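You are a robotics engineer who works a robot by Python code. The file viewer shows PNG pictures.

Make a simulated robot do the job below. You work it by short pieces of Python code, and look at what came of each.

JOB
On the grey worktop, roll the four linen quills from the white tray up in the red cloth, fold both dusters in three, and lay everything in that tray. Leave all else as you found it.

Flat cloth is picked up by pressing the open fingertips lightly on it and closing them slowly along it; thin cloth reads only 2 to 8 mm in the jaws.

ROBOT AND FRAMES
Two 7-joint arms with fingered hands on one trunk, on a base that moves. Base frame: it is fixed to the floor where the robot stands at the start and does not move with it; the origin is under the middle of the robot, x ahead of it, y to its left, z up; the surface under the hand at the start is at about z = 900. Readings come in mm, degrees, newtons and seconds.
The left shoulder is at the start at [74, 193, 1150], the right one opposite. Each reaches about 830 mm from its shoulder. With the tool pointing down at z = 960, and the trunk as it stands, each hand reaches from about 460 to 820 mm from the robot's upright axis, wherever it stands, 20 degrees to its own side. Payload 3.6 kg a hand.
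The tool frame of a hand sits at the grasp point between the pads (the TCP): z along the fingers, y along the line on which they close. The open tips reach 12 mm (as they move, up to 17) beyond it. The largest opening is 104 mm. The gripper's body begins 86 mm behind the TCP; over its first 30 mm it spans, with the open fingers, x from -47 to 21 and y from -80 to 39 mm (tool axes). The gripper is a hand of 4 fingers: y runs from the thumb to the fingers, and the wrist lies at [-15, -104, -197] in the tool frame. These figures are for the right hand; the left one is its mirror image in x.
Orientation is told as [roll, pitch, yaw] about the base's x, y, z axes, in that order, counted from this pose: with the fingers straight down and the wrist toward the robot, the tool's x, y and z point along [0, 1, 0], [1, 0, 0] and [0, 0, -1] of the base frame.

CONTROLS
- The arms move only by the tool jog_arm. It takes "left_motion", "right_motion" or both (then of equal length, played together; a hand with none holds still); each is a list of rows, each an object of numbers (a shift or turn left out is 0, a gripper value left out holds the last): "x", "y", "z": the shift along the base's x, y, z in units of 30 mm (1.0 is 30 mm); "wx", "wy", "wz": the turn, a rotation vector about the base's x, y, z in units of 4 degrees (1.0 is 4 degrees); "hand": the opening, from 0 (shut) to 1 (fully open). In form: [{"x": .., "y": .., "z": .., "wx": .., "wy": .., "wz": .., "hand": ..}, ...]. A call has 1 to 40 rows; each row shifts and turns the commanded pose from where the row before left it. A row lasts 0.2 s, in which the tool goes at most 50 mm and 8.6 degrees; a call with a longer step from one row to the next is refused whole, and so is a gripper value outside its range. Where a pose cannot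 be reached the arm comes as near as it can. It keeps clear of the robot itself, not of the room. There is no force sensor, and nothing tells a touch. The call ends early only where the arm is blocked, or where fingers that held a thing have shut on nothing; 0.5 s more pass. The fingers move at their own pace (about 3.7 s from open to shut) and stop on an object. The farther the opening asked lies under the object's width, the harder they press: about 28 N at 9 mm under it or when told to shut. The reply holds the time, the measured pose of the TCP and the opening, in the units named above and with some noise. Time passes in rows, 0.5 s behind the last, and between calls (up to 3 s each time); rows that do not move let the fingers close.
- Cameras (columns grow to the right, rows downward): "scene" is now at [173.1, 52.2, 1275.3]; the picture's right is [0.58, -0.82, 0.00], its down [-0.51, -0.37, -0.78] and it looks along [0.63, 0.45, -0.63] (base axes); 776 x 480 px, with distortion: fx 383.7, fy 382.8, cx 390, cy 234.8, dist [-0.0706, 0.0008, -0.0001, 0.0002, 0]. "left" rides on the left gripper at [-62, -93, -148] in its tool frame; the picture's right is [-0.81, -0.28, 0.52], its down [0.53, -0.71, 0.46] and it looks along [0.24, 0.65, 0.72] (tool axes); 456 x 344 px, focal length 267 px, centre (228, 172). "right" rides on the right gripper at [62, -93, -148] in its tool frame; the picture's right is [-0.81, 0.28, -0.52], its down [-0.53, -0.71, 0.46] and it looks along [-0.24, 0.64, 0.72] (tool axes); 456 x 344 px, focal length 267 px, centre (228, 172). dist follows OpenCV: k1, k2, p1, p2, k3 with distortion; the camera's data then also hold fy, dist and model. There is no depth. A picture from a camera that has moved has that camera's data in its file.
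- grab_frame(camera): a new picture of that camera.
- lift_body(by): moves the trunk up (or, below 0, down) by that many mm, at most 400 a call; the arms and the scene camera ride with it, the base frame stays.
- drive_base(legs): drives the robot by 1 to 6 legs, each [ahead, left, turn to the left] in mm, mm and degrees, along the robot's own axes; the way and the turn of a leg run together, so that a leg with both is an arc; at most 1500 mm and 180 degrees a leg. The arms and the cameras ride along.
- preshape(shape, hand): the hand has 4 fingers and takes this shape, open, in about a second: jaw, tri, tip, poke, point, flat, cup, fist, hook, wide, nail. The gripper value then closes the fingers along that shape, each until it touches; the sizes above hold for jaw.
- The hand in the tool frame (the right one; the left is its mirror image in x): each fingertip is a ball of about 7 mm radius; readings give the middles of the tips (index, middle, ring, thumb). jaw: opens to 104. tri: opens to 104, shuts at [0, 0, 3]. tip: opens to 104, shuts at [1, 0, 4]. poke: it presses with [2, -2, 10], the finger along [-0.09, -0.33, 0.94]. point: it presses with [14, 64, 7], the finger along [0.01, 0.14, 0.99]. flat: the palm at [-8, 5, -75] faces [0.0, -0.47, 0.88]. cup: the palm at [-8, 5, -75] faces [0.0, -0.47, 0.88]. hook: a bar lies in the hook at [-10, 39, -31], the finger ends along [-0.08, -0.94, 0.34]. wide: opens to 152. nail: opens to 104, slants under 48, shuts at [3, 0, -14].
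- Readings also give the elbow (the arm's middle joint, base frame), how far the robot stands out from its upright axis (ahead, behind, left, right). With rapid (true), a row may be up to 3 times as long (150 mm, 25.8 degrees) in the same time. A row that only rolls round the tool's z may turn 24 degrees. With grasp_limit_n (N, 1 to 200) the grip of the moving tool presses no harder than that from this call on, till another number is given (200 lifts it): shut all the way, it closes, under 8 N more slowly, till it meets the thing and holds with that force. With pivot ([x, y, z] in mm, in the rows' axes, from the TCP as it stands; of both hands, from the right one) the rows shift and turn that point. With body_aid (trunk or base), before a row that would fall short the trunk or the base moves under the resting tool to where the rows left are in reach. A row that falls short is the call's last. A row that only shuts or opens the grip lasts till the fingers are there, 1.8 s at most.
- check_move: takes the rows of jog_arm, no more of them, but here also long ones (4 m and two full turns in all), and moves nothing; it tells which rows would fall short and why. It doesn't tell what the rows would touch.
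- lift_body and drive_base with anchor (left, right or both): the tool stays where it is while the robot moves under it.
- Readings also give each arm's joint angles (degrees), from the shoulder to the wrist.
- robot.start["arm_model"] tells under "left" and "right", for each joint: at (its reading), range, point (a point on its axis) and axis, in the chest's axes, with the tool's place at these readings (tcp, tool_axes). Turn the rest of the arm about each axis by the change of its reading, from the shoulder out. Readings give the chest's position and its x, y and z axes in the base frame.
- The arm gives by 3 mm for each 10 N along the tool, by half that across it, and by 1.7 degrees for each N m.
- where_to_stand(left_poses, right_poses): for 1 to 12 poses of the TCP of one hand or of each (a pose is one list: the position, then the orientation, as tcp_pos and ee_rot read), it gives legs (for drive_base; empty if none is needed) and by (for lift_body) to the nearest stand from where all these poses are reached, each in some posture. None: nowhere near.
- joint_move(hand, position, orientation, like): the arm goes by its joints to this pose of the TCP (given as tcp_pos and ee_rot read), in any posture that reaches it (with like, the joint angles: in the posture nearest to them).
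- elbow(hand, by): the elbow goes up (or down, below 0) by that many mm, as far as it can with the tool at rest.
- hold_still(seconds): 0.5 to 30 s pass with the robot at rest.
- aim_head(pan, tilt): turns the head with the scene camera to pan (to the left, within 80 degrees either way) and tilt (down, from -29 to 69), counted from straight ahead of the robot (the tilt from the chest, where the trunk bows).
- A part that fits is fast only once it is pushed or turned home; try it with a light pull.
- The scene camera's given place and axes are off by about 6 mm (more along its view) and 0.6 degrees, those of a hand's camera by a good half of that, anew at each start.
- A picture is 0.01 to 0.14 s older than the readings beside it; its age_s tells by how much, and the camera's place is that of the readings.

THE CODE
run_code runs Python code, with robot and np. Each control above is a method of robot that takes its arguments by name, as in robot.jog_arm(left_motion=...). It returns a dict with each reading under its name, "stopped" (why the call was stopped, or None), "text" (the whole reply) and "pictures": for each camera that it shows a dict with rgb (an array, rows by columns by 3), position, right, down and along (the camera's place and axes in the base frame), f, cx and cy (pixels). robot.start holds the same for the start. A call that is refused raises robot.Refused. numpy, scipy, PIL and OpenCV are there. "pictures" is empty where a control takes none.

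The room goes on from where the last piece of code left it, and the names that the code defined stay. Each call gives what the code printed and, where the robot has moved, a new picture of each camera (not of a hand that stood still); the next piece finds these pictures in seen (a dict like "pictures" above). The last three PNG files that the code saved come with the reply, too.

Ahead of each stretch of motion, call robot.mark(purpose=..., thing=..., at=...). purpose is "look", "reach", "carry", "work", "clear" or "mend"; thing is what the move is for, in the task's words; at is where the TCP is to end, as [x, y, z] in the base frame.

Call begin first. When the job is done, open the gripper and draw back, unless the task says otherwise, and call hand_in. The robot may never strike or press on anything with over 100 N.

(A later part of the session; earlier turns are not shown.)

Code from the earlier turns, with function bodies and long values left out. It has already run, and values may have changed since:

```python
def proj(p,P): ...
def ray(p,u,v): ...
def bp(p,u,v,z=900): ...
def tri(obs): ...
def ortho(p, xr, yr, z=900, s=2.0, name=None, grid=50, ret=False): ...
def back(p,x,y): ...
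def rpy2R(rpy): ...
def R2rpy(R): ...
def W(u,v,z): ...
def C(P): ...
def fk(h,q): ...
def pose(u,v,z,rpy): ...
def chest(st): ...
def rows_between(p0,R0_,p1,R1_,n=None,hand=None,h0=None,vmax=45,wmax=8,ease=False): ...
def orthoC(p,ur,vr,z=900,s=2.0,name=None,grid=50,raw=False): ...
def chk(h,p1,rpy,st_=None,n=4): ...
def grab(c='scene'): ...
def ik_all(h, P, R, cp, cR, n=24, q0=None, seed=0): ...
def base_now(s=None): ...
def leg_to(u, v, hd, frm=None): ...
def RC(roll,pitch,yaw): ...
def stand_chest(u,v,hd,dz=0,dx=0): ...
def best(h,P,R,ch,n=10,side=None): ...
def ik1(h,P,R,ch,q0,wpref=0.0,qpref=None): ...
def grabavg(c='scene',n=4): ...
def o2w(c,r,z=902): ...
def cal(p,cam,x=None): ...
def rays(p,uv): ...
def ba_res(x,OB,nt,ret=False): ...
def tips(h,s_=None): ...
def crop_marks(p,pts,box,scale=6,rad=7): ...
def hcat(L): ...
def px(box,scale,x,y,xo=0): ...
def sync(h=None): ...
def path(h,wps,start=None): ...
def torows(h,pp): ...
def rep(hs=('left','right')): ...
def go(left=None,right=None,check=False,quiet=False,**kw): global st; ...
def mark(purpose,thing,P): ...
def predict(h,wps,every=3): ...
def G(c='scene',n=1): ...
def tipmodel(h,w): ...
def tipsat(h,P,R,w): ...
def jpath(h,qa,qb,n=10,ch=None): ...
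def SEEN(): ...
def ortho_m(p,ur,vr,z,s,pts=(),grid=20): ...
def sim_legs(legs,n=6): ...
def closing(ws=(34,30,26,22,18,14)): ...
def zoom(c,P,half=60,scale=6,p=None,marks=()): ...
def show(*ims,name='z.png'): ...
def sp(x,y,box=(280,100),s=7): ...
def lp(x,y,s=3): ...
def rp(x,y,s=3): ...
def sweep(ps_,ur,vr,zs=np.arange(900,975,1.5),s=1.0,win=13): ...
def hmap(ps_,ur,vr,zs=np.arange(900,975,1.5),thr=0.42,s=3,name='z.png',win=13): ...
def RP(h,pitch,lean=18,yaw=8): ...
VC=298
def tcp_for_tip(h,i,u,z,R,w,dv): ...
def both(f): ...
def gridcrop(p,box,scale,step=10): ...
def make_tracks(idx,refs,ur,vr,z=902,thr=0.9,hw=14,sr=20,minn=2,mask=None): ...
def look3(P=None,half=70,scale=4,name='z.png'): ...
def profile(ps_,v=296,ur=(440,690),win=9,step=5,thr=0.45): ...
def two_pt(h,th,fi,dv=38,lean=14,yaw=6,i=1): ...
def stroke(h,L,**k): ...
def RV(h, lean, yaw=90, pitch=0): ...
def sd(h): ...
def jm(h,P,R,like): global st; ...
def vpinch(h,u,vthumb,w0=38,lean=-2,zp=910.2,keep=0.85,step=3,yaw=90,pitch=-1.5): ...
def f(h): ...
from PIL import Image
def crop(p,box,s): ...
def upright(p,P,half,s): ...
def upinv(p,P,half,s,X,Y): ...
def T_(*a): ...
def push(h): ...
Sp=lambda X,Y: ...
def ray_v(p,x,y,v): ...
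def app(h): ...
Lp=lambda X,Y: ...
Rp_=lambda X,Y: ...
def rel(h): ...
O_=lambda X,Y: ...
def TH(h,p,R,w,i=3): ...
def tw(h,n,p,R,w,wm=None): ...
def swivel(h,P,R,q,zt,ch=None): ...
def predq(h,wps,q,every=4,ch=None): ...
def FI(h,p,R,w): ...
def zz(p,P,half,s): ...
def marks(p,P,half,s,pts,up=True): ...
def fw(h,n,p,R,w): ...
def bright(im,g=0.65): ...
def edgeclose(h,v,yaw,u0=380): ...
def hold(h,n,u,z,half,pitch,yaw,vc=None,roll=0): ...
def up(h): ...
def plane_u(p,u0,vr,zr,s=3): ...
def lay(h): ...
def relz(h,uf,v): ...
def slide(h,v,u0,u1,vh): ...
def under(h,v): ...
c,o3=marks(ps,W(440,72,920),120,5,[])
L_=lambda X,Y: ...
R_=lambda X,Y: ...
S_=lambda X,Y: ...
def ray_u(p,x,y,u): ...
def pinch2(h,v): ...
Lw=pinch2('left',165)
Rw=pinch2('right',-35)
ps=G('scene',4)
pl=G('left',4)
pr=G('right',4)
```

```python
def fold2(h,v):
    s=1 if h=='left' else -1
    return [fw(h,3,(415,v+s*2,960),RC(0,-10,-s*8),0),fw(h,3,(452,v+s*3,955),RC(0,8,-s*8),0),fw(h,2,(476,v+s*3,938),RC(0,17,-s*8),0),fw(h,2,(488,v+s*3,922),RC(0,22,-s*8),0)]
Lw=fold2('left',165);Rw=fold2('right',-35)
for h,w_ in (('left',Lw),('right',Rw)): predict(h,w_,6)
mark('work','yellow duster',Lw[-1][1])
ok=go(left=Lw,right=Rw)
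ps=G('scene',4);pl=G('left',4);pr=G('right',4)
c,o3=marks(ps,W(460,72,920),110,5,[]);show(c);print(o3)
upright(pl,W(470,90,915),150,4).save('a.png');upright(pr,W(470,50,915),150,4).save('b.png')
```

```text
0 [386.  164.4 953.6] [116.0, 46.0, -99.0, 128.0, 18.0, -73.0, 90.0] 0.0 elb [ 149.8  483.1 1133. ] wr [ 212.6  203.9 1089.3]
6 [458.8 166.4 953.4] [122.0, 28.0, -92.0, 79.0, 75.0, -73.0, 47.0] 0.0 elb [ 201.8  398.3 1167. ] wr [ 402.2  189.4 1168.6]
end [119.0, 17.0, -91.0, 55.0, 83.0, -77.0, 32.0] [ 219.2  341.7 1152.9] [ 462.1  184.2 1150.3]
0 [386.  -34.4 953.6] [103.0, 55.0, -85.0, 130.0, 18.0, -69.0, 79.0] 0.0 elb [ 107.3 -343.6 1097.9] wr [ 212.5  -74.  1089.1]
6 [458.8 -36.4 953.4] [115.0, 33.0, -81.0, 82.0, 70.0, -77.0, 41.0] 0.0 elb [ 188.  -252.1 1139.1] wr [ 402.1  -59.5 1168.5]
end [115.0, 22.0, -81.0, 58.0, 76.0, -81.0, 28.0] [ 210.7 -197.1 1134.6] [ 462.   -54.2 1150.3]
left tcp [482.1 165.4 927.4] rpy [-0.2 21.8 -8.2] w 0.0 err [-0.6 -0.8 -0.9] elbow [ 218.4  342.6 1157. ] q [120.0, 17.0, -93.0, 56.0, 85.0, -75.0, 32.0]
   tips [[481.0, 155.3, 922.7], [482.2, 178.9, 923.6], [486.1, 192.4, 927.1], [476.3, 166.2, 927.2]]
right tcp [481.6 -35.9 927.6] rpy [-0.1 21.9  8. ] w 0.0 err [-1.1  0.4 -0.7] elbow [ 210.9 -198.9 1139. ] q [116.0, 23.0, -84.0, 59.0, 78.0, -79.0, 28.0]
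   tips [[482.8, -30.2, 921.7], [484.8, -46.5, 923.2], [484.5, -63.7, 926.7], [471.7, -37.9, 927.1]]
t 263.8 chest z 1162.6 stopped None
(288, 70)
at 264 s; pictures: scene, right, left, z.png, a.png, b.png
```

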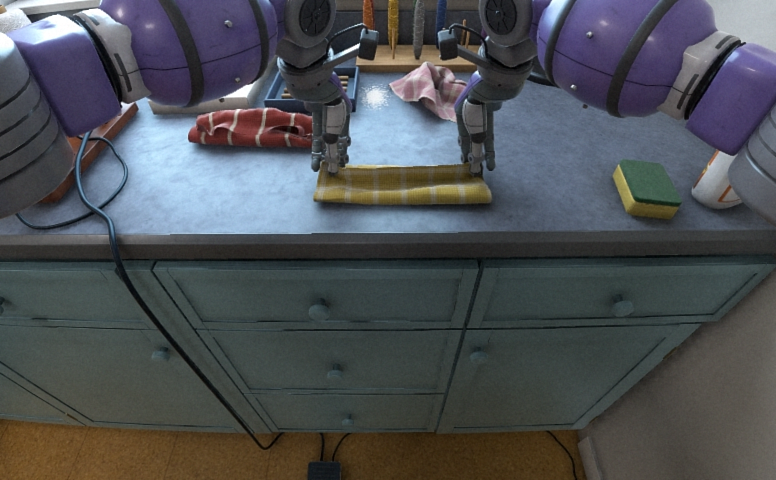

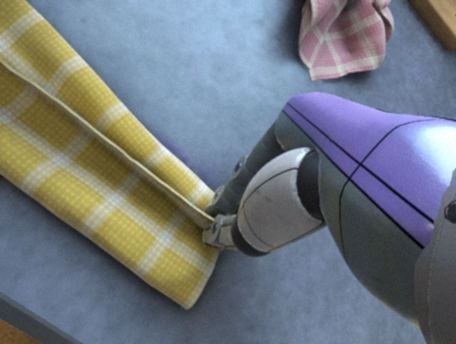

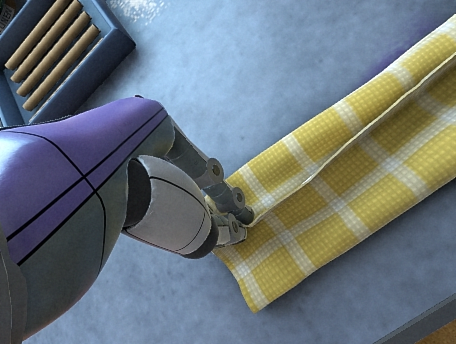

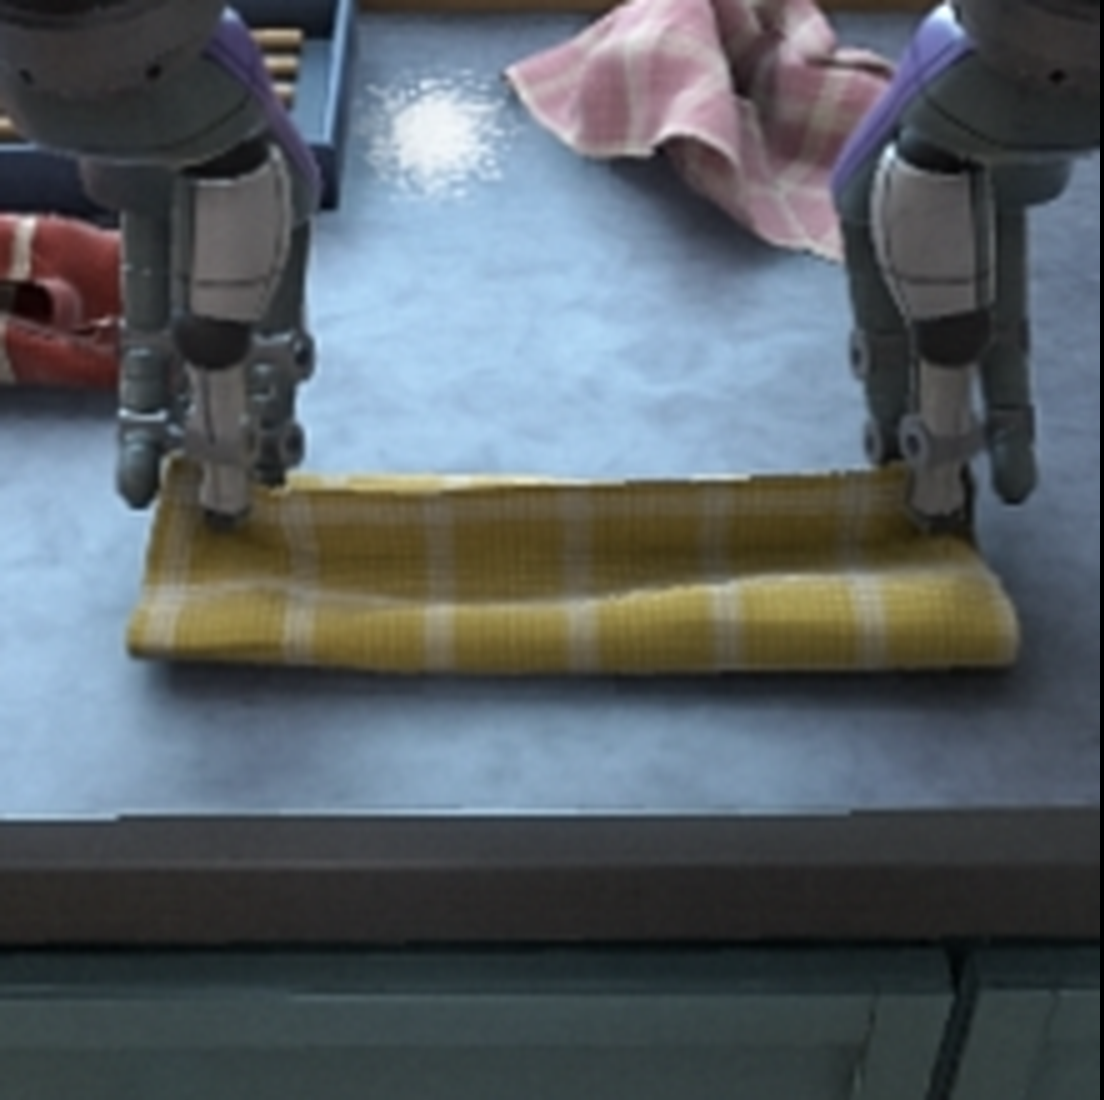

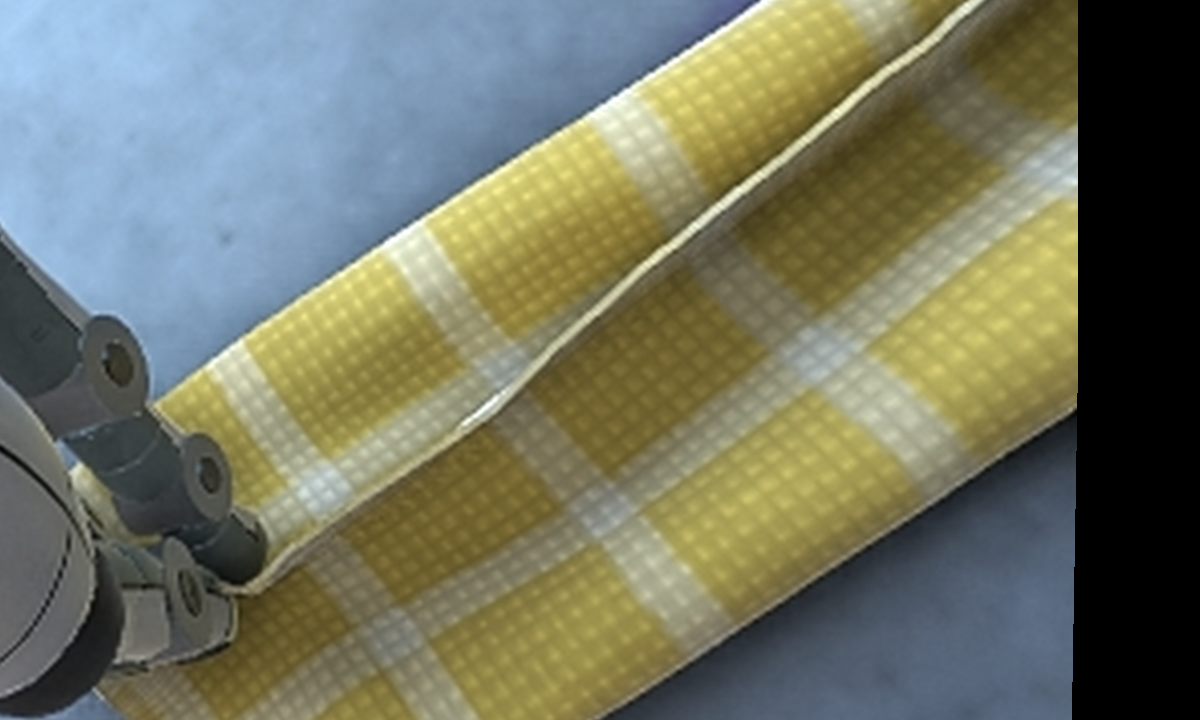

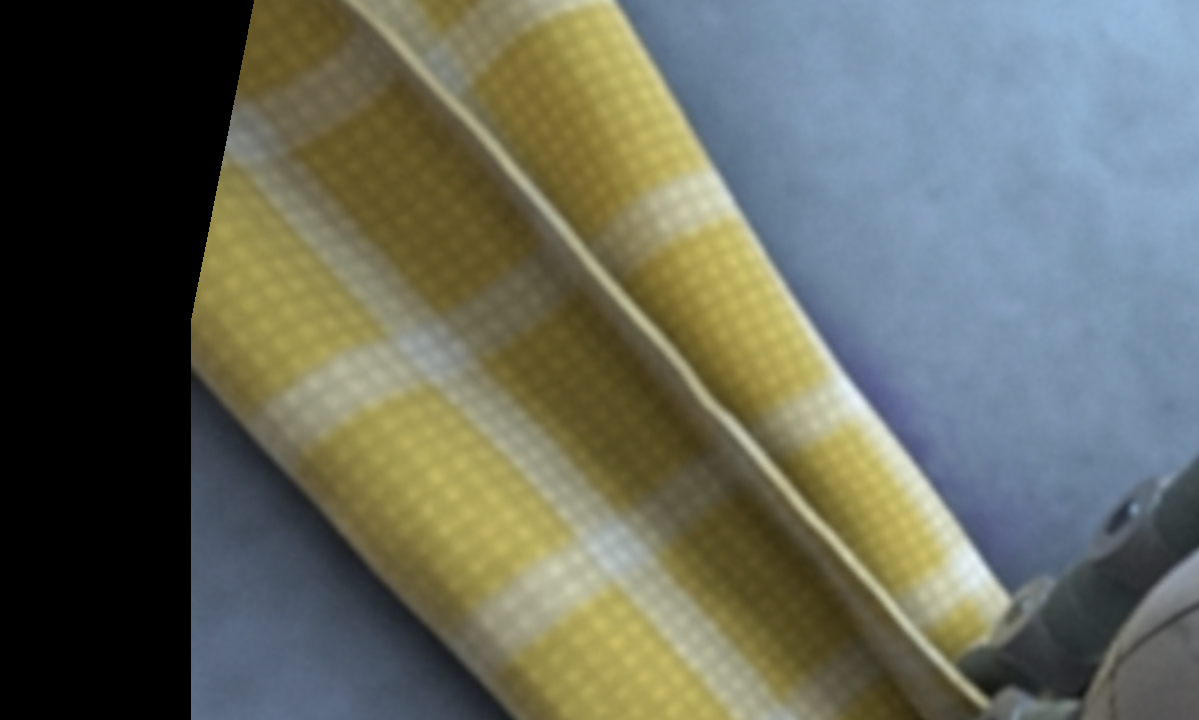

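```python
def rel2(h,v):
    s=1 if h=='left' else -1
    return [tw(h,2,(475,v,924),RC(0,10,-s*8),11),tw(h,3,(476,v,921),RC(0,-10,-s*8),28),tw(h,2,(490,v,915),RC(0,-12,-s*8),30),tw(h,1,(492,v,912),RC(0,-12,-s*8),30),tw(h,2,(490,v,945),RC(0,-10,-s*8),28),
            fw(h,4,(466,65+s*48,950),RP(h,0,12,6),22)]
Lw=rel2('left',166);Rw=rel2('right',-37)
mark('work','yellow duster',Lw[3][1])
ok=go(left=Lw,right=Rw)
ps=G('scene',4);pl=G('left',4);pr=G('right',4)
c,o3=marks(ps,W(460,72,920),110,5,[]);show(c);print(o3)
for v in (150,105,65,25,-15): profile([pl,pr,ps],v=v,ur=(400,540))
```

```text
left tcp [448.  112.8 954.5] rpy [-11.9   0.1  -5.9] w 21.8 err [-0.3 -0.5 -0.4] elbow [ 191.9  421.1 1159. ] q [121.0, 32.0, -94.0, 95.0, 63.0, -59.0, 70.0]
   tips [[465.4, 103.9, 952.0], [467.2, 121.0, 948.6], [469.8, 137.2, 949.6], [429.8, 114.3, 953.1]]
right tcp [447.4  16.1 953.8] rpy [11.9  0.   6. ] w 20.5 err [-0.9 -0.6 -1.1] elbow [ 172.1 -278.  1124. ] q [112.0, 39.0, -82.0, 97.0, 61.0, -64.0, 61.0]
   tips [[463.9, 25.4, 951.2], [466.1, 8.2, 947.8], [469.2, -8.1, 948.1], [428.5, 14.7, 950.6]]
t 267.3 chest z 1161.3 stopped None
(288, 70)
[(420, 1), (425, 6), (430, 6)]
[(405, 1), (410, 1), (415, 0), (420, 4), (425, 4), (430, 4), (435, 6), (440, 12), (445, 7), (450, 12), (455, 10), (460, 49), (465, 49), (470, 6), (475, 3), (480, 81), (485, 79)]
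[(405, 4), (415, 1), (420, 0), (425, 4), (430, 4), (435, 16), (440, 15), (445, 13), (450, 12), (455, 10), (460, 10), (465, 10), (470, 7), (475, 4), (480, 3), (485, 4), (490, 9), (495, 13), (500, 13), (505, 13), (510, 12)]
[(405, 1), (425, 4), (430, 6), (435, 6), (440, 21), (445, 22), (450, 21), (455, 18), (460, 48), (465, 48), (470, 72), (475, 79), (480, 4), (485, 52)]
[(410, 1), (415, 3), (420, 1), (425, 6), (430, 4), (435, 6), (460, 19)]
at 267 s; pictures: scene, right, left, z.png
```

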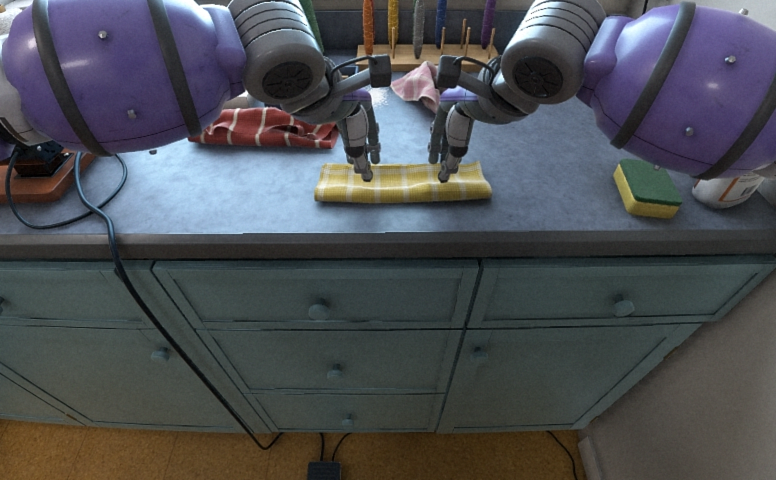

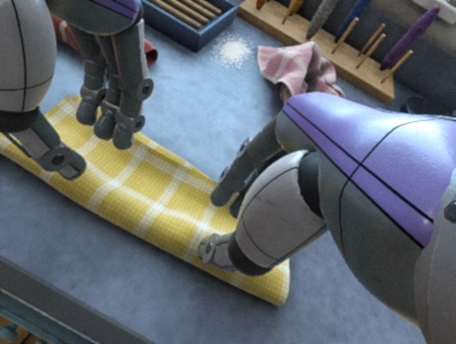

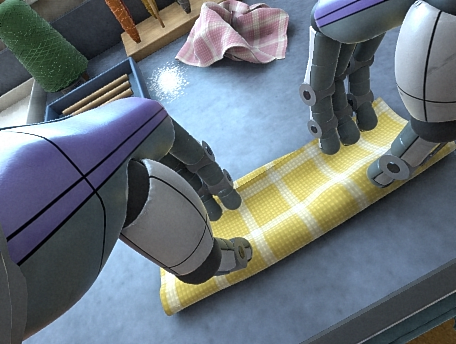

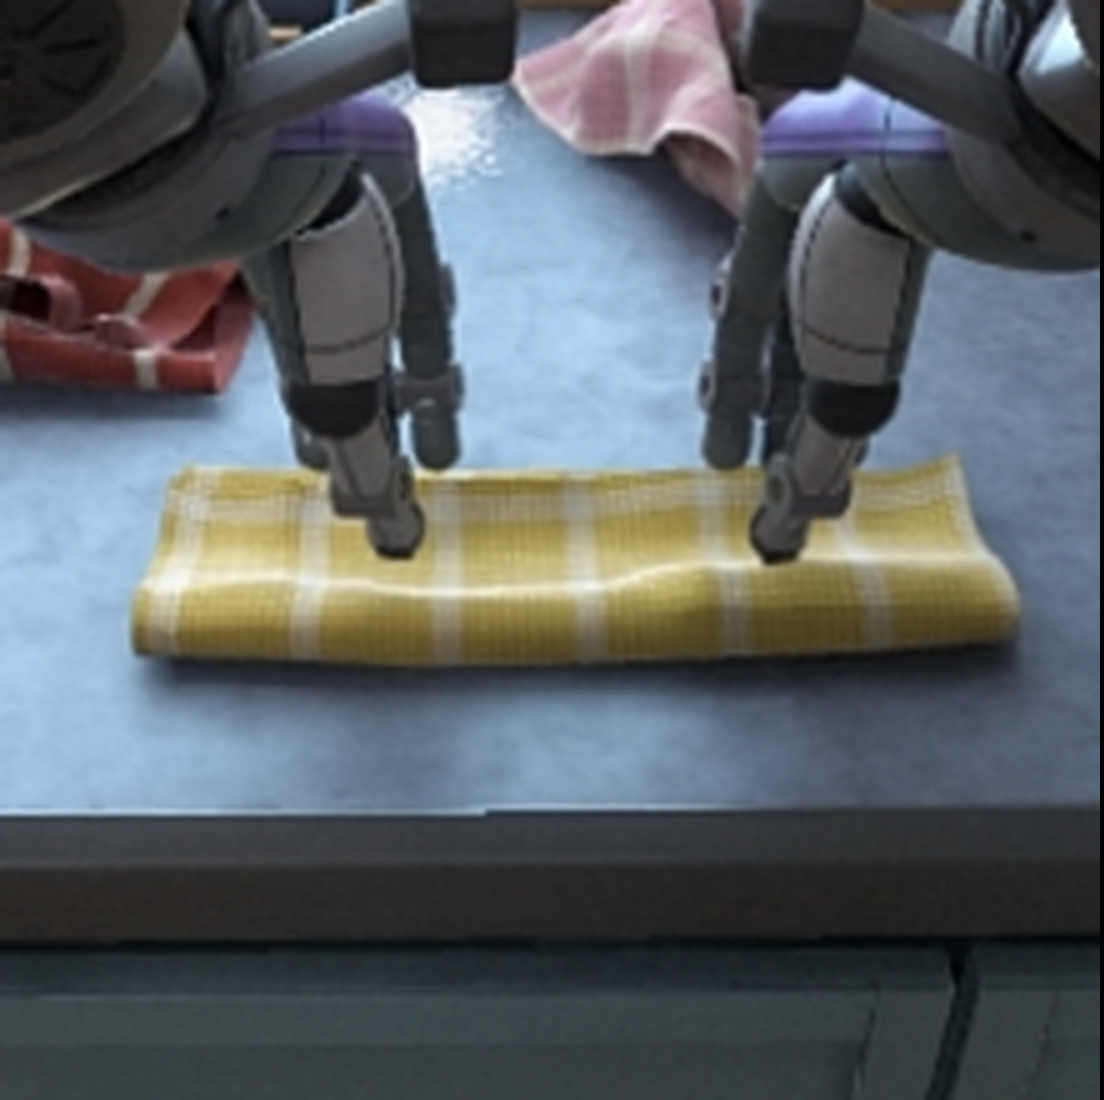

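```python
def pat(h,vc,dv,ut,uf,z,lean,n=2,yaw=4):
    global VC
    old=VC;VC=vc
    P,R,w=two_pt(h,(ut,z),(uf,z),dv=dv,lean=lean,yaw=yaw);VC=old
    return (n,P,R,w)
def pats(h,vc,ut,uf):
    return [pat(h,vc,44,ut,uf,930,12,3),pat(h,vc,44,ut,uf,909.5,12),pat(h,vc,44,ut,uf,909.5,12,1),pat(h,vc,50,ut,uf,932,10),pat(h,vc,88,ut,uf,930,5,2),pat(h,vc,92,ut,uf,909.5,4),pat(h,vc,92,ut,uf,909.5,4,1),pat(h,vc,94,ut,uf,940,4)]
def high(h,n,u,z,half,vc,w=44,pitch=-8):
    s=1 if h=='left' else -1
    return (n,W(u,vc+s*half,z),RP(h,pitch,10,8),w)
Lw=pats('left',65,442,497)+[high('left',4,460,1030,120,70)];Rw=pats('right',65,442,497)+[high('right',4,460,1030,120,70)]
mark('work','yellow duster',Lw[1][1])
ok=go(left=Lw,right=Rw)
ps=G('scene',4);pl=G('left',4);pr=G('right',4)
c,o3=marks(ps,W(460,72,920),110,5,[]);show(c);print(o3)
for v in (150,105,65,25,-15): profile([pl,pr,ps],v=v,ur=(400,540))
```

```text
left tcp [ 459.7  190.1 1029.7] rpy [-8.7 -8.2 -8.1] w 41.2 err [-0.3  0.1 -0.3] elbow [ 153.7  476.4 1190. ] q [128.0, 44.0, -92.0, 100.0, 65.0, -58.0, 59.0]
   tips [[487.8, 180.2, 1030.7], [489.9, 195.4, 1028.7], [492.9, 212.8, 1029.7], [431.8, 194.1, 1022.9]]
right tcp [ 458.6  -50.  1029.1] rpy [ 8.7 -7.8  8. ] w 42.2 err [-1.4 -0.  -0.9] elbow [ 140.8 -318.7 1153. ] q [118.0, 48.0, -78.0, 101.0, 64.0, -63.0, 51.0]
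   tips [[486.7, -39.7, 1030.1], [490.0, -56.1, 1026.6], [492.3, -72.8, 1029.5], [429.5, -53.5, 1022.4]]
t 271.5 chest z 1163.0 stopped None
(288, 70)
[(405, 67), (410, 0), (420, 6), (425, 6), (430, 18), (445, 13), (450, 13), (455, 13), (470, 9), (475, 10), (485, 6), (490, 9), (495, 10), (500, 10), (505, 9), (510, 10), (525, 0), (530, 1), (535, 0)]
[(420, 6), (425, 6), (430, 22), (435, 18), (450, 13), (455, 12), (470, 4), (475, 4), (480, 4), (485, 6), (490, 7), (495, 10), (500, 10), (505, 10), (510, 9), (515, 9), (535, 1)]
[(420, 6), (425, 4), (430, 6), (435, 16), (440, 16), (455, 12), (460, 10), (470, 6), (475, 4), (480, 4), (485, 6), (490, 7), (495, 12), (500, 12), (505, 12)]
[(425, 6), (430, 6), (435, 15), (440, 15), (455, 15), (460, 13), (470, 9), (475, 7), (480, 6), (485, 7), (490, 9), (495, 15), (500, 16)]
[(405, 69), (410, 1), (415, 0), (425, 7), (430, 7), (435, 9), (440, 10), (445, 15), (450, 18), (455, 16), (460, 15), (470, 10), (475, 7), (490, 9), (495, 12), (530, 1)]
at 271 s; pictures: scene, right, left, z.png
```

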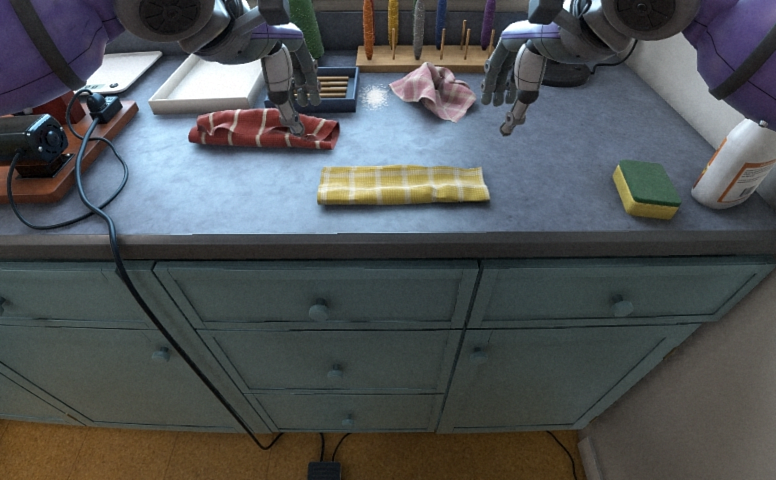

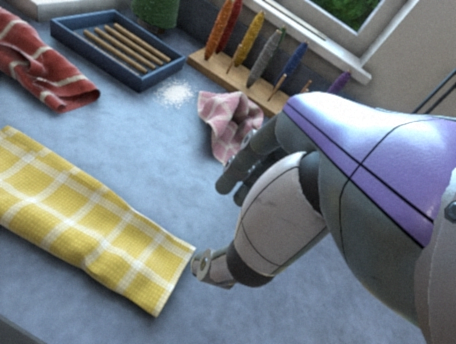

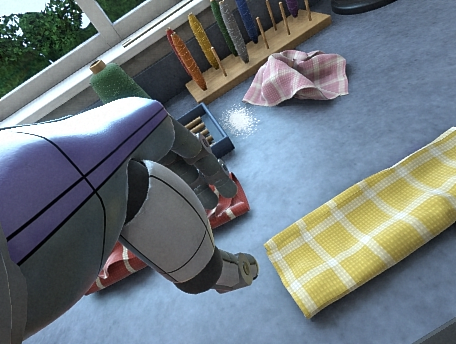

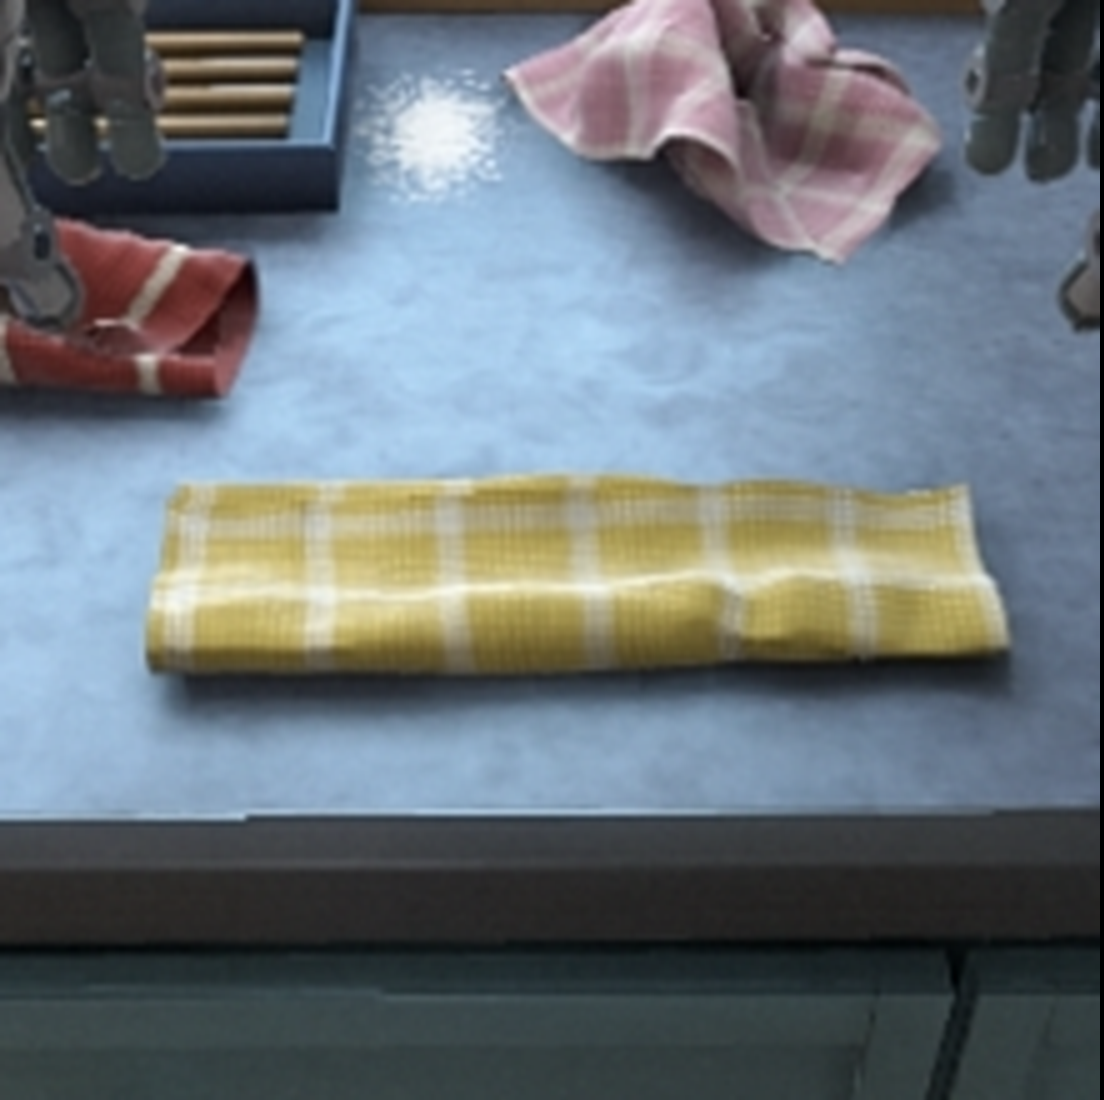

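```python
ps_a,pl_a,pr_a=ps,pl,pr
mark('reach','pink duster',W(600,-50,1030))
leg=leg_to(-20,86,0);sim_legs([leg])
st=robot.drive_base(legs=[[float(a) for a in leg]]); sync(); print(base_now(),st['stopped'])
ps=G('scene',5);pl=G('left',4);pr=G('right',4)
c,o3=marks(ps,W(760,10,920),70,8,[]);print(o3)
a,o1=marks(pl,W(760,10,920),80,6,[]);b,o2=marks(pr,W(760,10,920),80,6,[]);print(o1,o2)
show(c);show(a,b,name='a.png')
```

```text
-137 87 0 pedal 333 | -114 87 0 pedal 312 | -90 87 0 pedal 292 | -67 86 0 pedal 272 | -43 86 0 pedal 253 | -20 86 0 pedal 235 | 
(-16.5, 85.7, 0.1) None
(362, 53)
(254, 30) (113, 76)
at 273 s; pictures: scene, right, left, z.png, a.png
```

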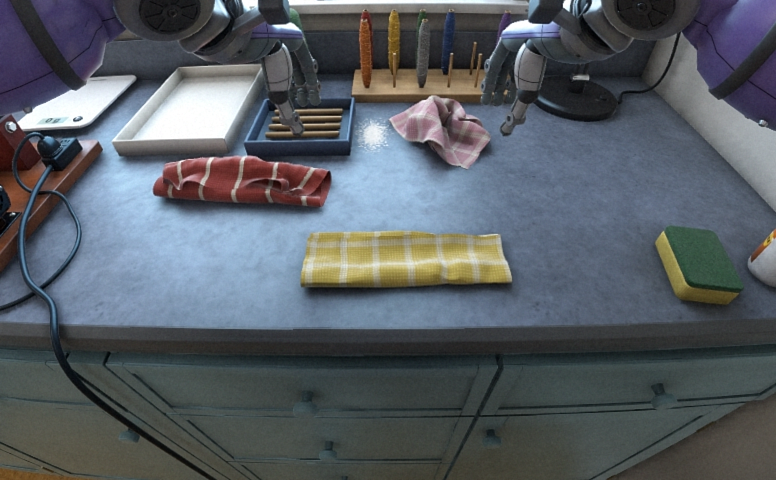

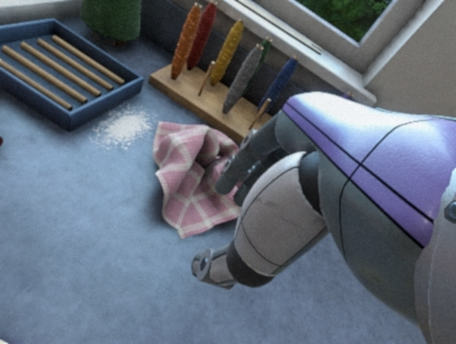

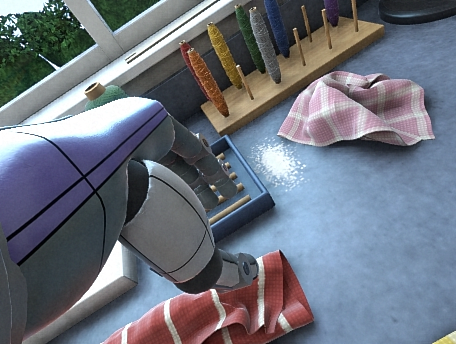

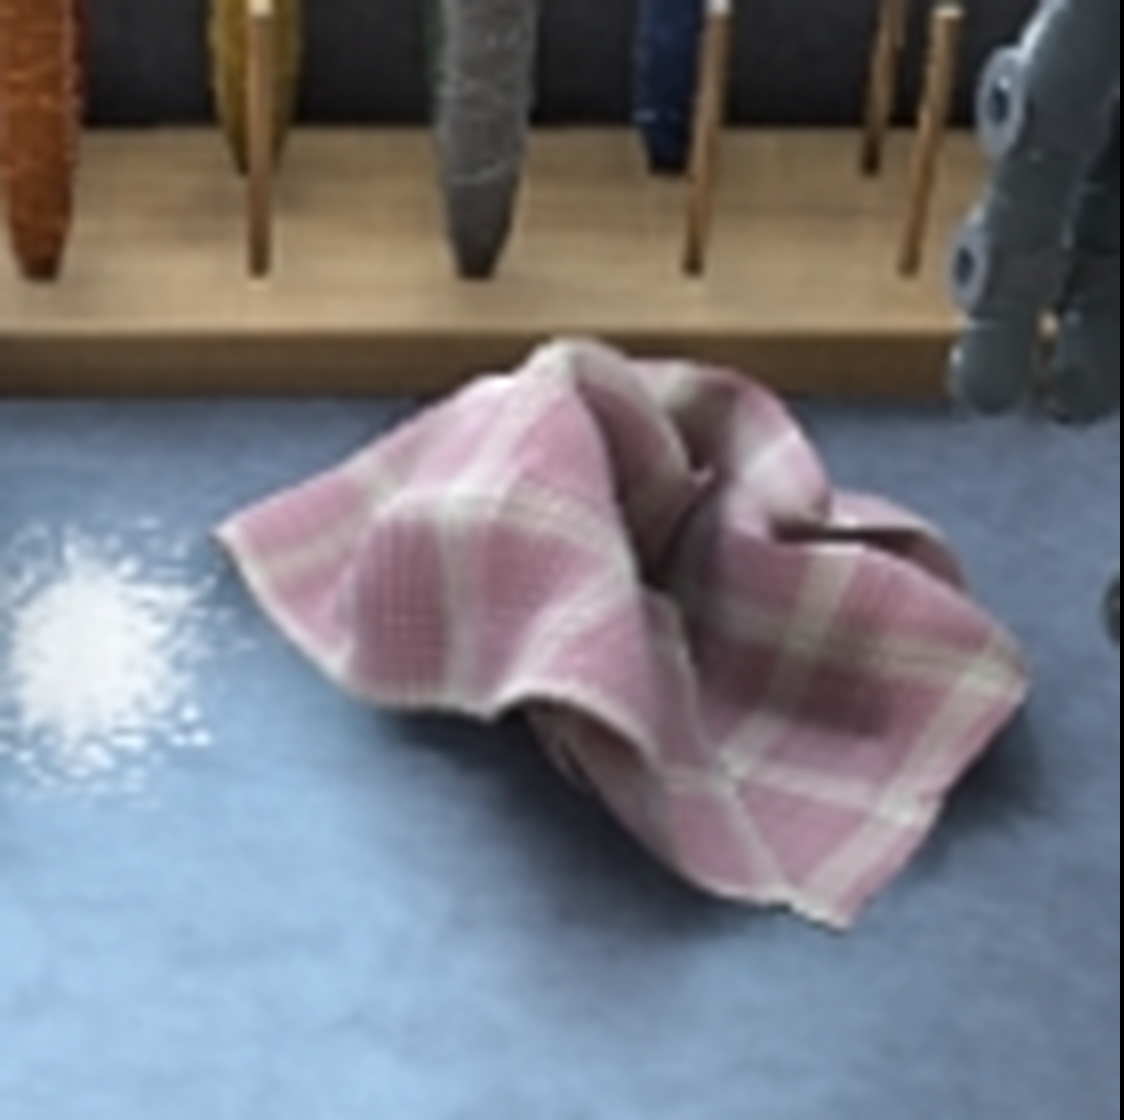

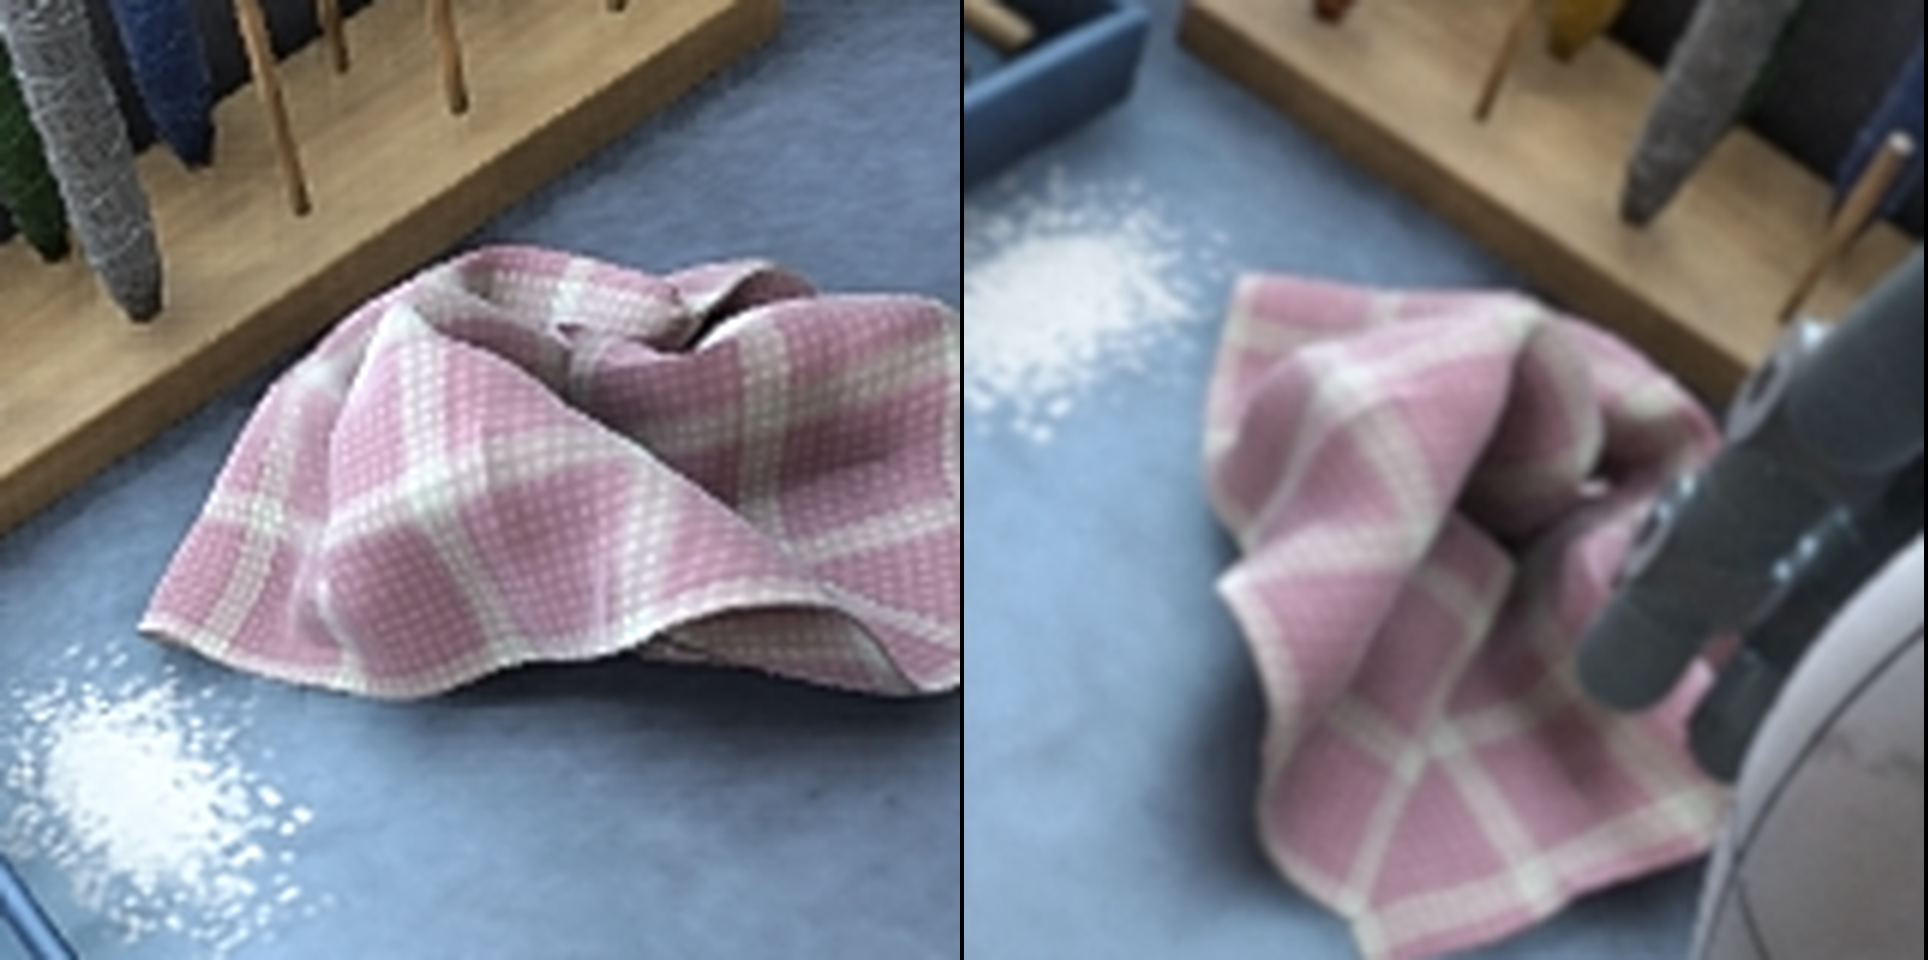

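```python
S_=lambda X,Y:(ps,362+X/8-0.5,53+Y/8-0.5)
L_=lambda X,Y:(pl,254+X/6-0.5,30+Y/6-0.5)
R_=lambda X,Y:(pr,113+(X-964)/6-0.5,76+Y/6-0.5)
print('P1',T_(S_(215,535),L_(138,630),R_(1240,275)))
print('P2',T_(S_(848,930),(pl,435.5,138),(pr,181.5,238)))
print('peak',T_(S_(568,362),L_(405,312),R_(1525,320)))
print('arch',T_(S_(535,695),L_(680,615),R_(1220,585)))
print('edge low',T_(S_(345,680),L_(345,690),R_(1205,460)))
print('edge stripe',T_(S_(465,712),L_(510,668)))
print('cross',T_(S_(452,510),L_(435,490),R_(1340,385)))
print('P2 stripe',T_(S_(790,900),R_(1352,912)))
print('P2 cross',T_(S_(730,778),R_(1425,748)),T_(S_(895,808),R_(1530,880)))
print('side',T_(S_(975,680),R_(1680,812)))
print('P1 next',T_(S_(358,462),L_(205,510),R_(1385,298)))
crop(pl,(350,60,456,170),8).save('a.png')
```

```text
P1 (array([797.9,  86.2, 907.2]), array([[-0.3, -0.1],
       [ 0.3,  0.2],
       [ 0.3, -0.1]]))
P2 (array([652.8, -37. , 902.8]), array([[-0. ,  0.2],
       [-0.4, -0.7],
       [-0.4,  0.3]]))
peak (array([771.7,  12.6, 962.8]), array([[-0.4, -0.6],
       [ 0.5,  0.8],
       [ 0.6,  0. ]]))
arch (array([678.8,  25.2, 941. ]), array([[-0.4, -0.7],
       [ 0. ,  0.4],
       [ 0.3,  0.9]]))
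edge low (array([746.5,  59.5, 900.2]), array([[-1. ,  0.4],
       [ 1.4,  0.4],
       [ 1.2, -1.1]]))
edge stripe (array([721.4,  34.6, 907.7]), array([[-0.5,  0.6],
       [ 0.2, -0.9]]))
cross (array([735.3,  36.1, 948.6]), array([[ 1. , -0.5],
       [-0.6,  0.7],
       [-0.6, -0. ]]))
P2 stripe (array([660.9, -26.6, 904.5]), array([[ 0.,  0.],
       [-0., -0.]]))
P2 cross (array([704.6, -20.1, 903.6]), array([[-0.1, -0. ],
       [ 0. ,  0.1]])) (array([688.9, -52.2, 906.5]), array([[ 0.5,  0.2],
       [-0.3, -0.6]]))
side (array([714.3, -71.1, 920.5]), array([[ 0.6,  0.3],
       [-0.5, -0.8]]))
P1 next (array([812.6,  53.9, 916.2]), array([[-0.5,  0.5],
       [ 0.7,  0. ],
       [ 0.6, -0.7]]))
at 273 s; pictures: a.png
```

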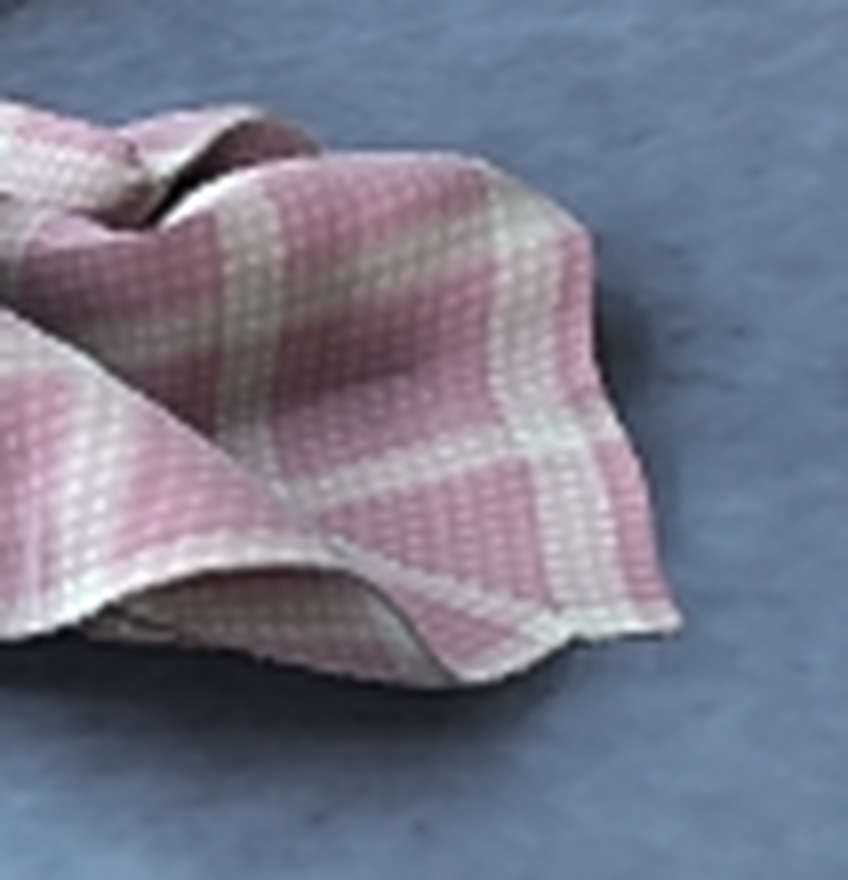

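```python
RA=RC(0,-42,-20)
Lw=[tw('left',6,(610,80,985),RC(-3,-30,-16),36),tw('left',4,(650,34,926),RA,34)]
Rw=[tw('right',10,(580,-115,975),RC(0,-36,16),36)]
for h,w_ in (('left',Lw),('right',Rw)): predict(h,w_,5)
mark('reach','pink duster',Lw[-1][1])
ok=go(left=Lw,right=Rw)
ps_b,pl_b,pr_b=ps,pl,pr
ps=G('scene',4);pl=G('left',4);pr=G('right',4)
Image.fromarray(bright(upright(pl,W(685,15,925),100,7),.8)).save('a.png');Image.fromarray(bright(upright(pr,W(685,0,925),100,7),.8)).save('b.png')
```

```text
0 [ 603.7  166.5 1028.8] [127.0, 42.0, -93.0, 102.0, 59.0, -57.0, 64.0] 0.0 elb [ 301.6  465.7 1186.5] wr [ 470.4  230.7 1196.7]
5 [629.9  74.7 999.9] [117.0, 31.0, -93.0, 102.0, 23.0, -54.0, 80.0] 0.0 elb [ 335.   413.3 1138.8] wr [ 455.5  151.  1117.6]
end [104.0, 22.0, -93.0, 89.0, -7.0, -47.0, 92.0] [ 341.7  367.2 1071.5] [ 473.4  114.4 1021. ]
0 [ 600.   -56.9 1025.7] [117.0, 50.0, -79.0, 103.0, 61.0, -61.0, 52.0] 0.0 elb [ 274.8 -328.3 1148.6] wr [ 469.7 -119.7 1196.4]
5 [ 599.   -86.4 1007. ] [108.0, 60.0, -78.0, 113.0, 40.0, -47.0, 58.0] 0.0 elb [ 233.  -361.7 1123.5] wr [ 432.1 -152.3 1140.6]
end [97.0, 65.0, -75.0, 116.0, 17.0, -36.0, 68.0] [ 199.7 -378.8 1101.1] [ 409.6 -179.8 1090.1]
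left tcp [666.4  29.4 944.9] rpy [ -0.2 -42.2 -19.9] w 35.0 err [1.  0.7 0.7] elbow [ 342.4  367.4 1075. ] q [104.0, 22.0, -94.0, 88.0, -8.0, -47.0, 93.0]
   tips [[683.8, 16.3, 958.5], [689.6, 32.3, 957.6], [692.7, 48.7, 962.3], [651.6, 35.2, 925.9]]
right tcp [ 598.8 -109.9  990.8] rpy [ -0.1 -35.8  15.9] w 36.3 err [ 0.6  0.2 -1.2] elbow [ 200.5 -378.2 1100. ] q [96.0, 65.0, -75.0, 116.0, 17.0, -37.0, 67.0]
   tips [[618.7, -98.2, 1002.2], [623.9, -114.3, 1001.8], [626.2, -130.0, 1006.7], [580.5, -115.8, 973.4]]
t 276.4 chest z 1164.0 stopped None
at 276 s; pictures: scene, right, left, a.png, b.png
```

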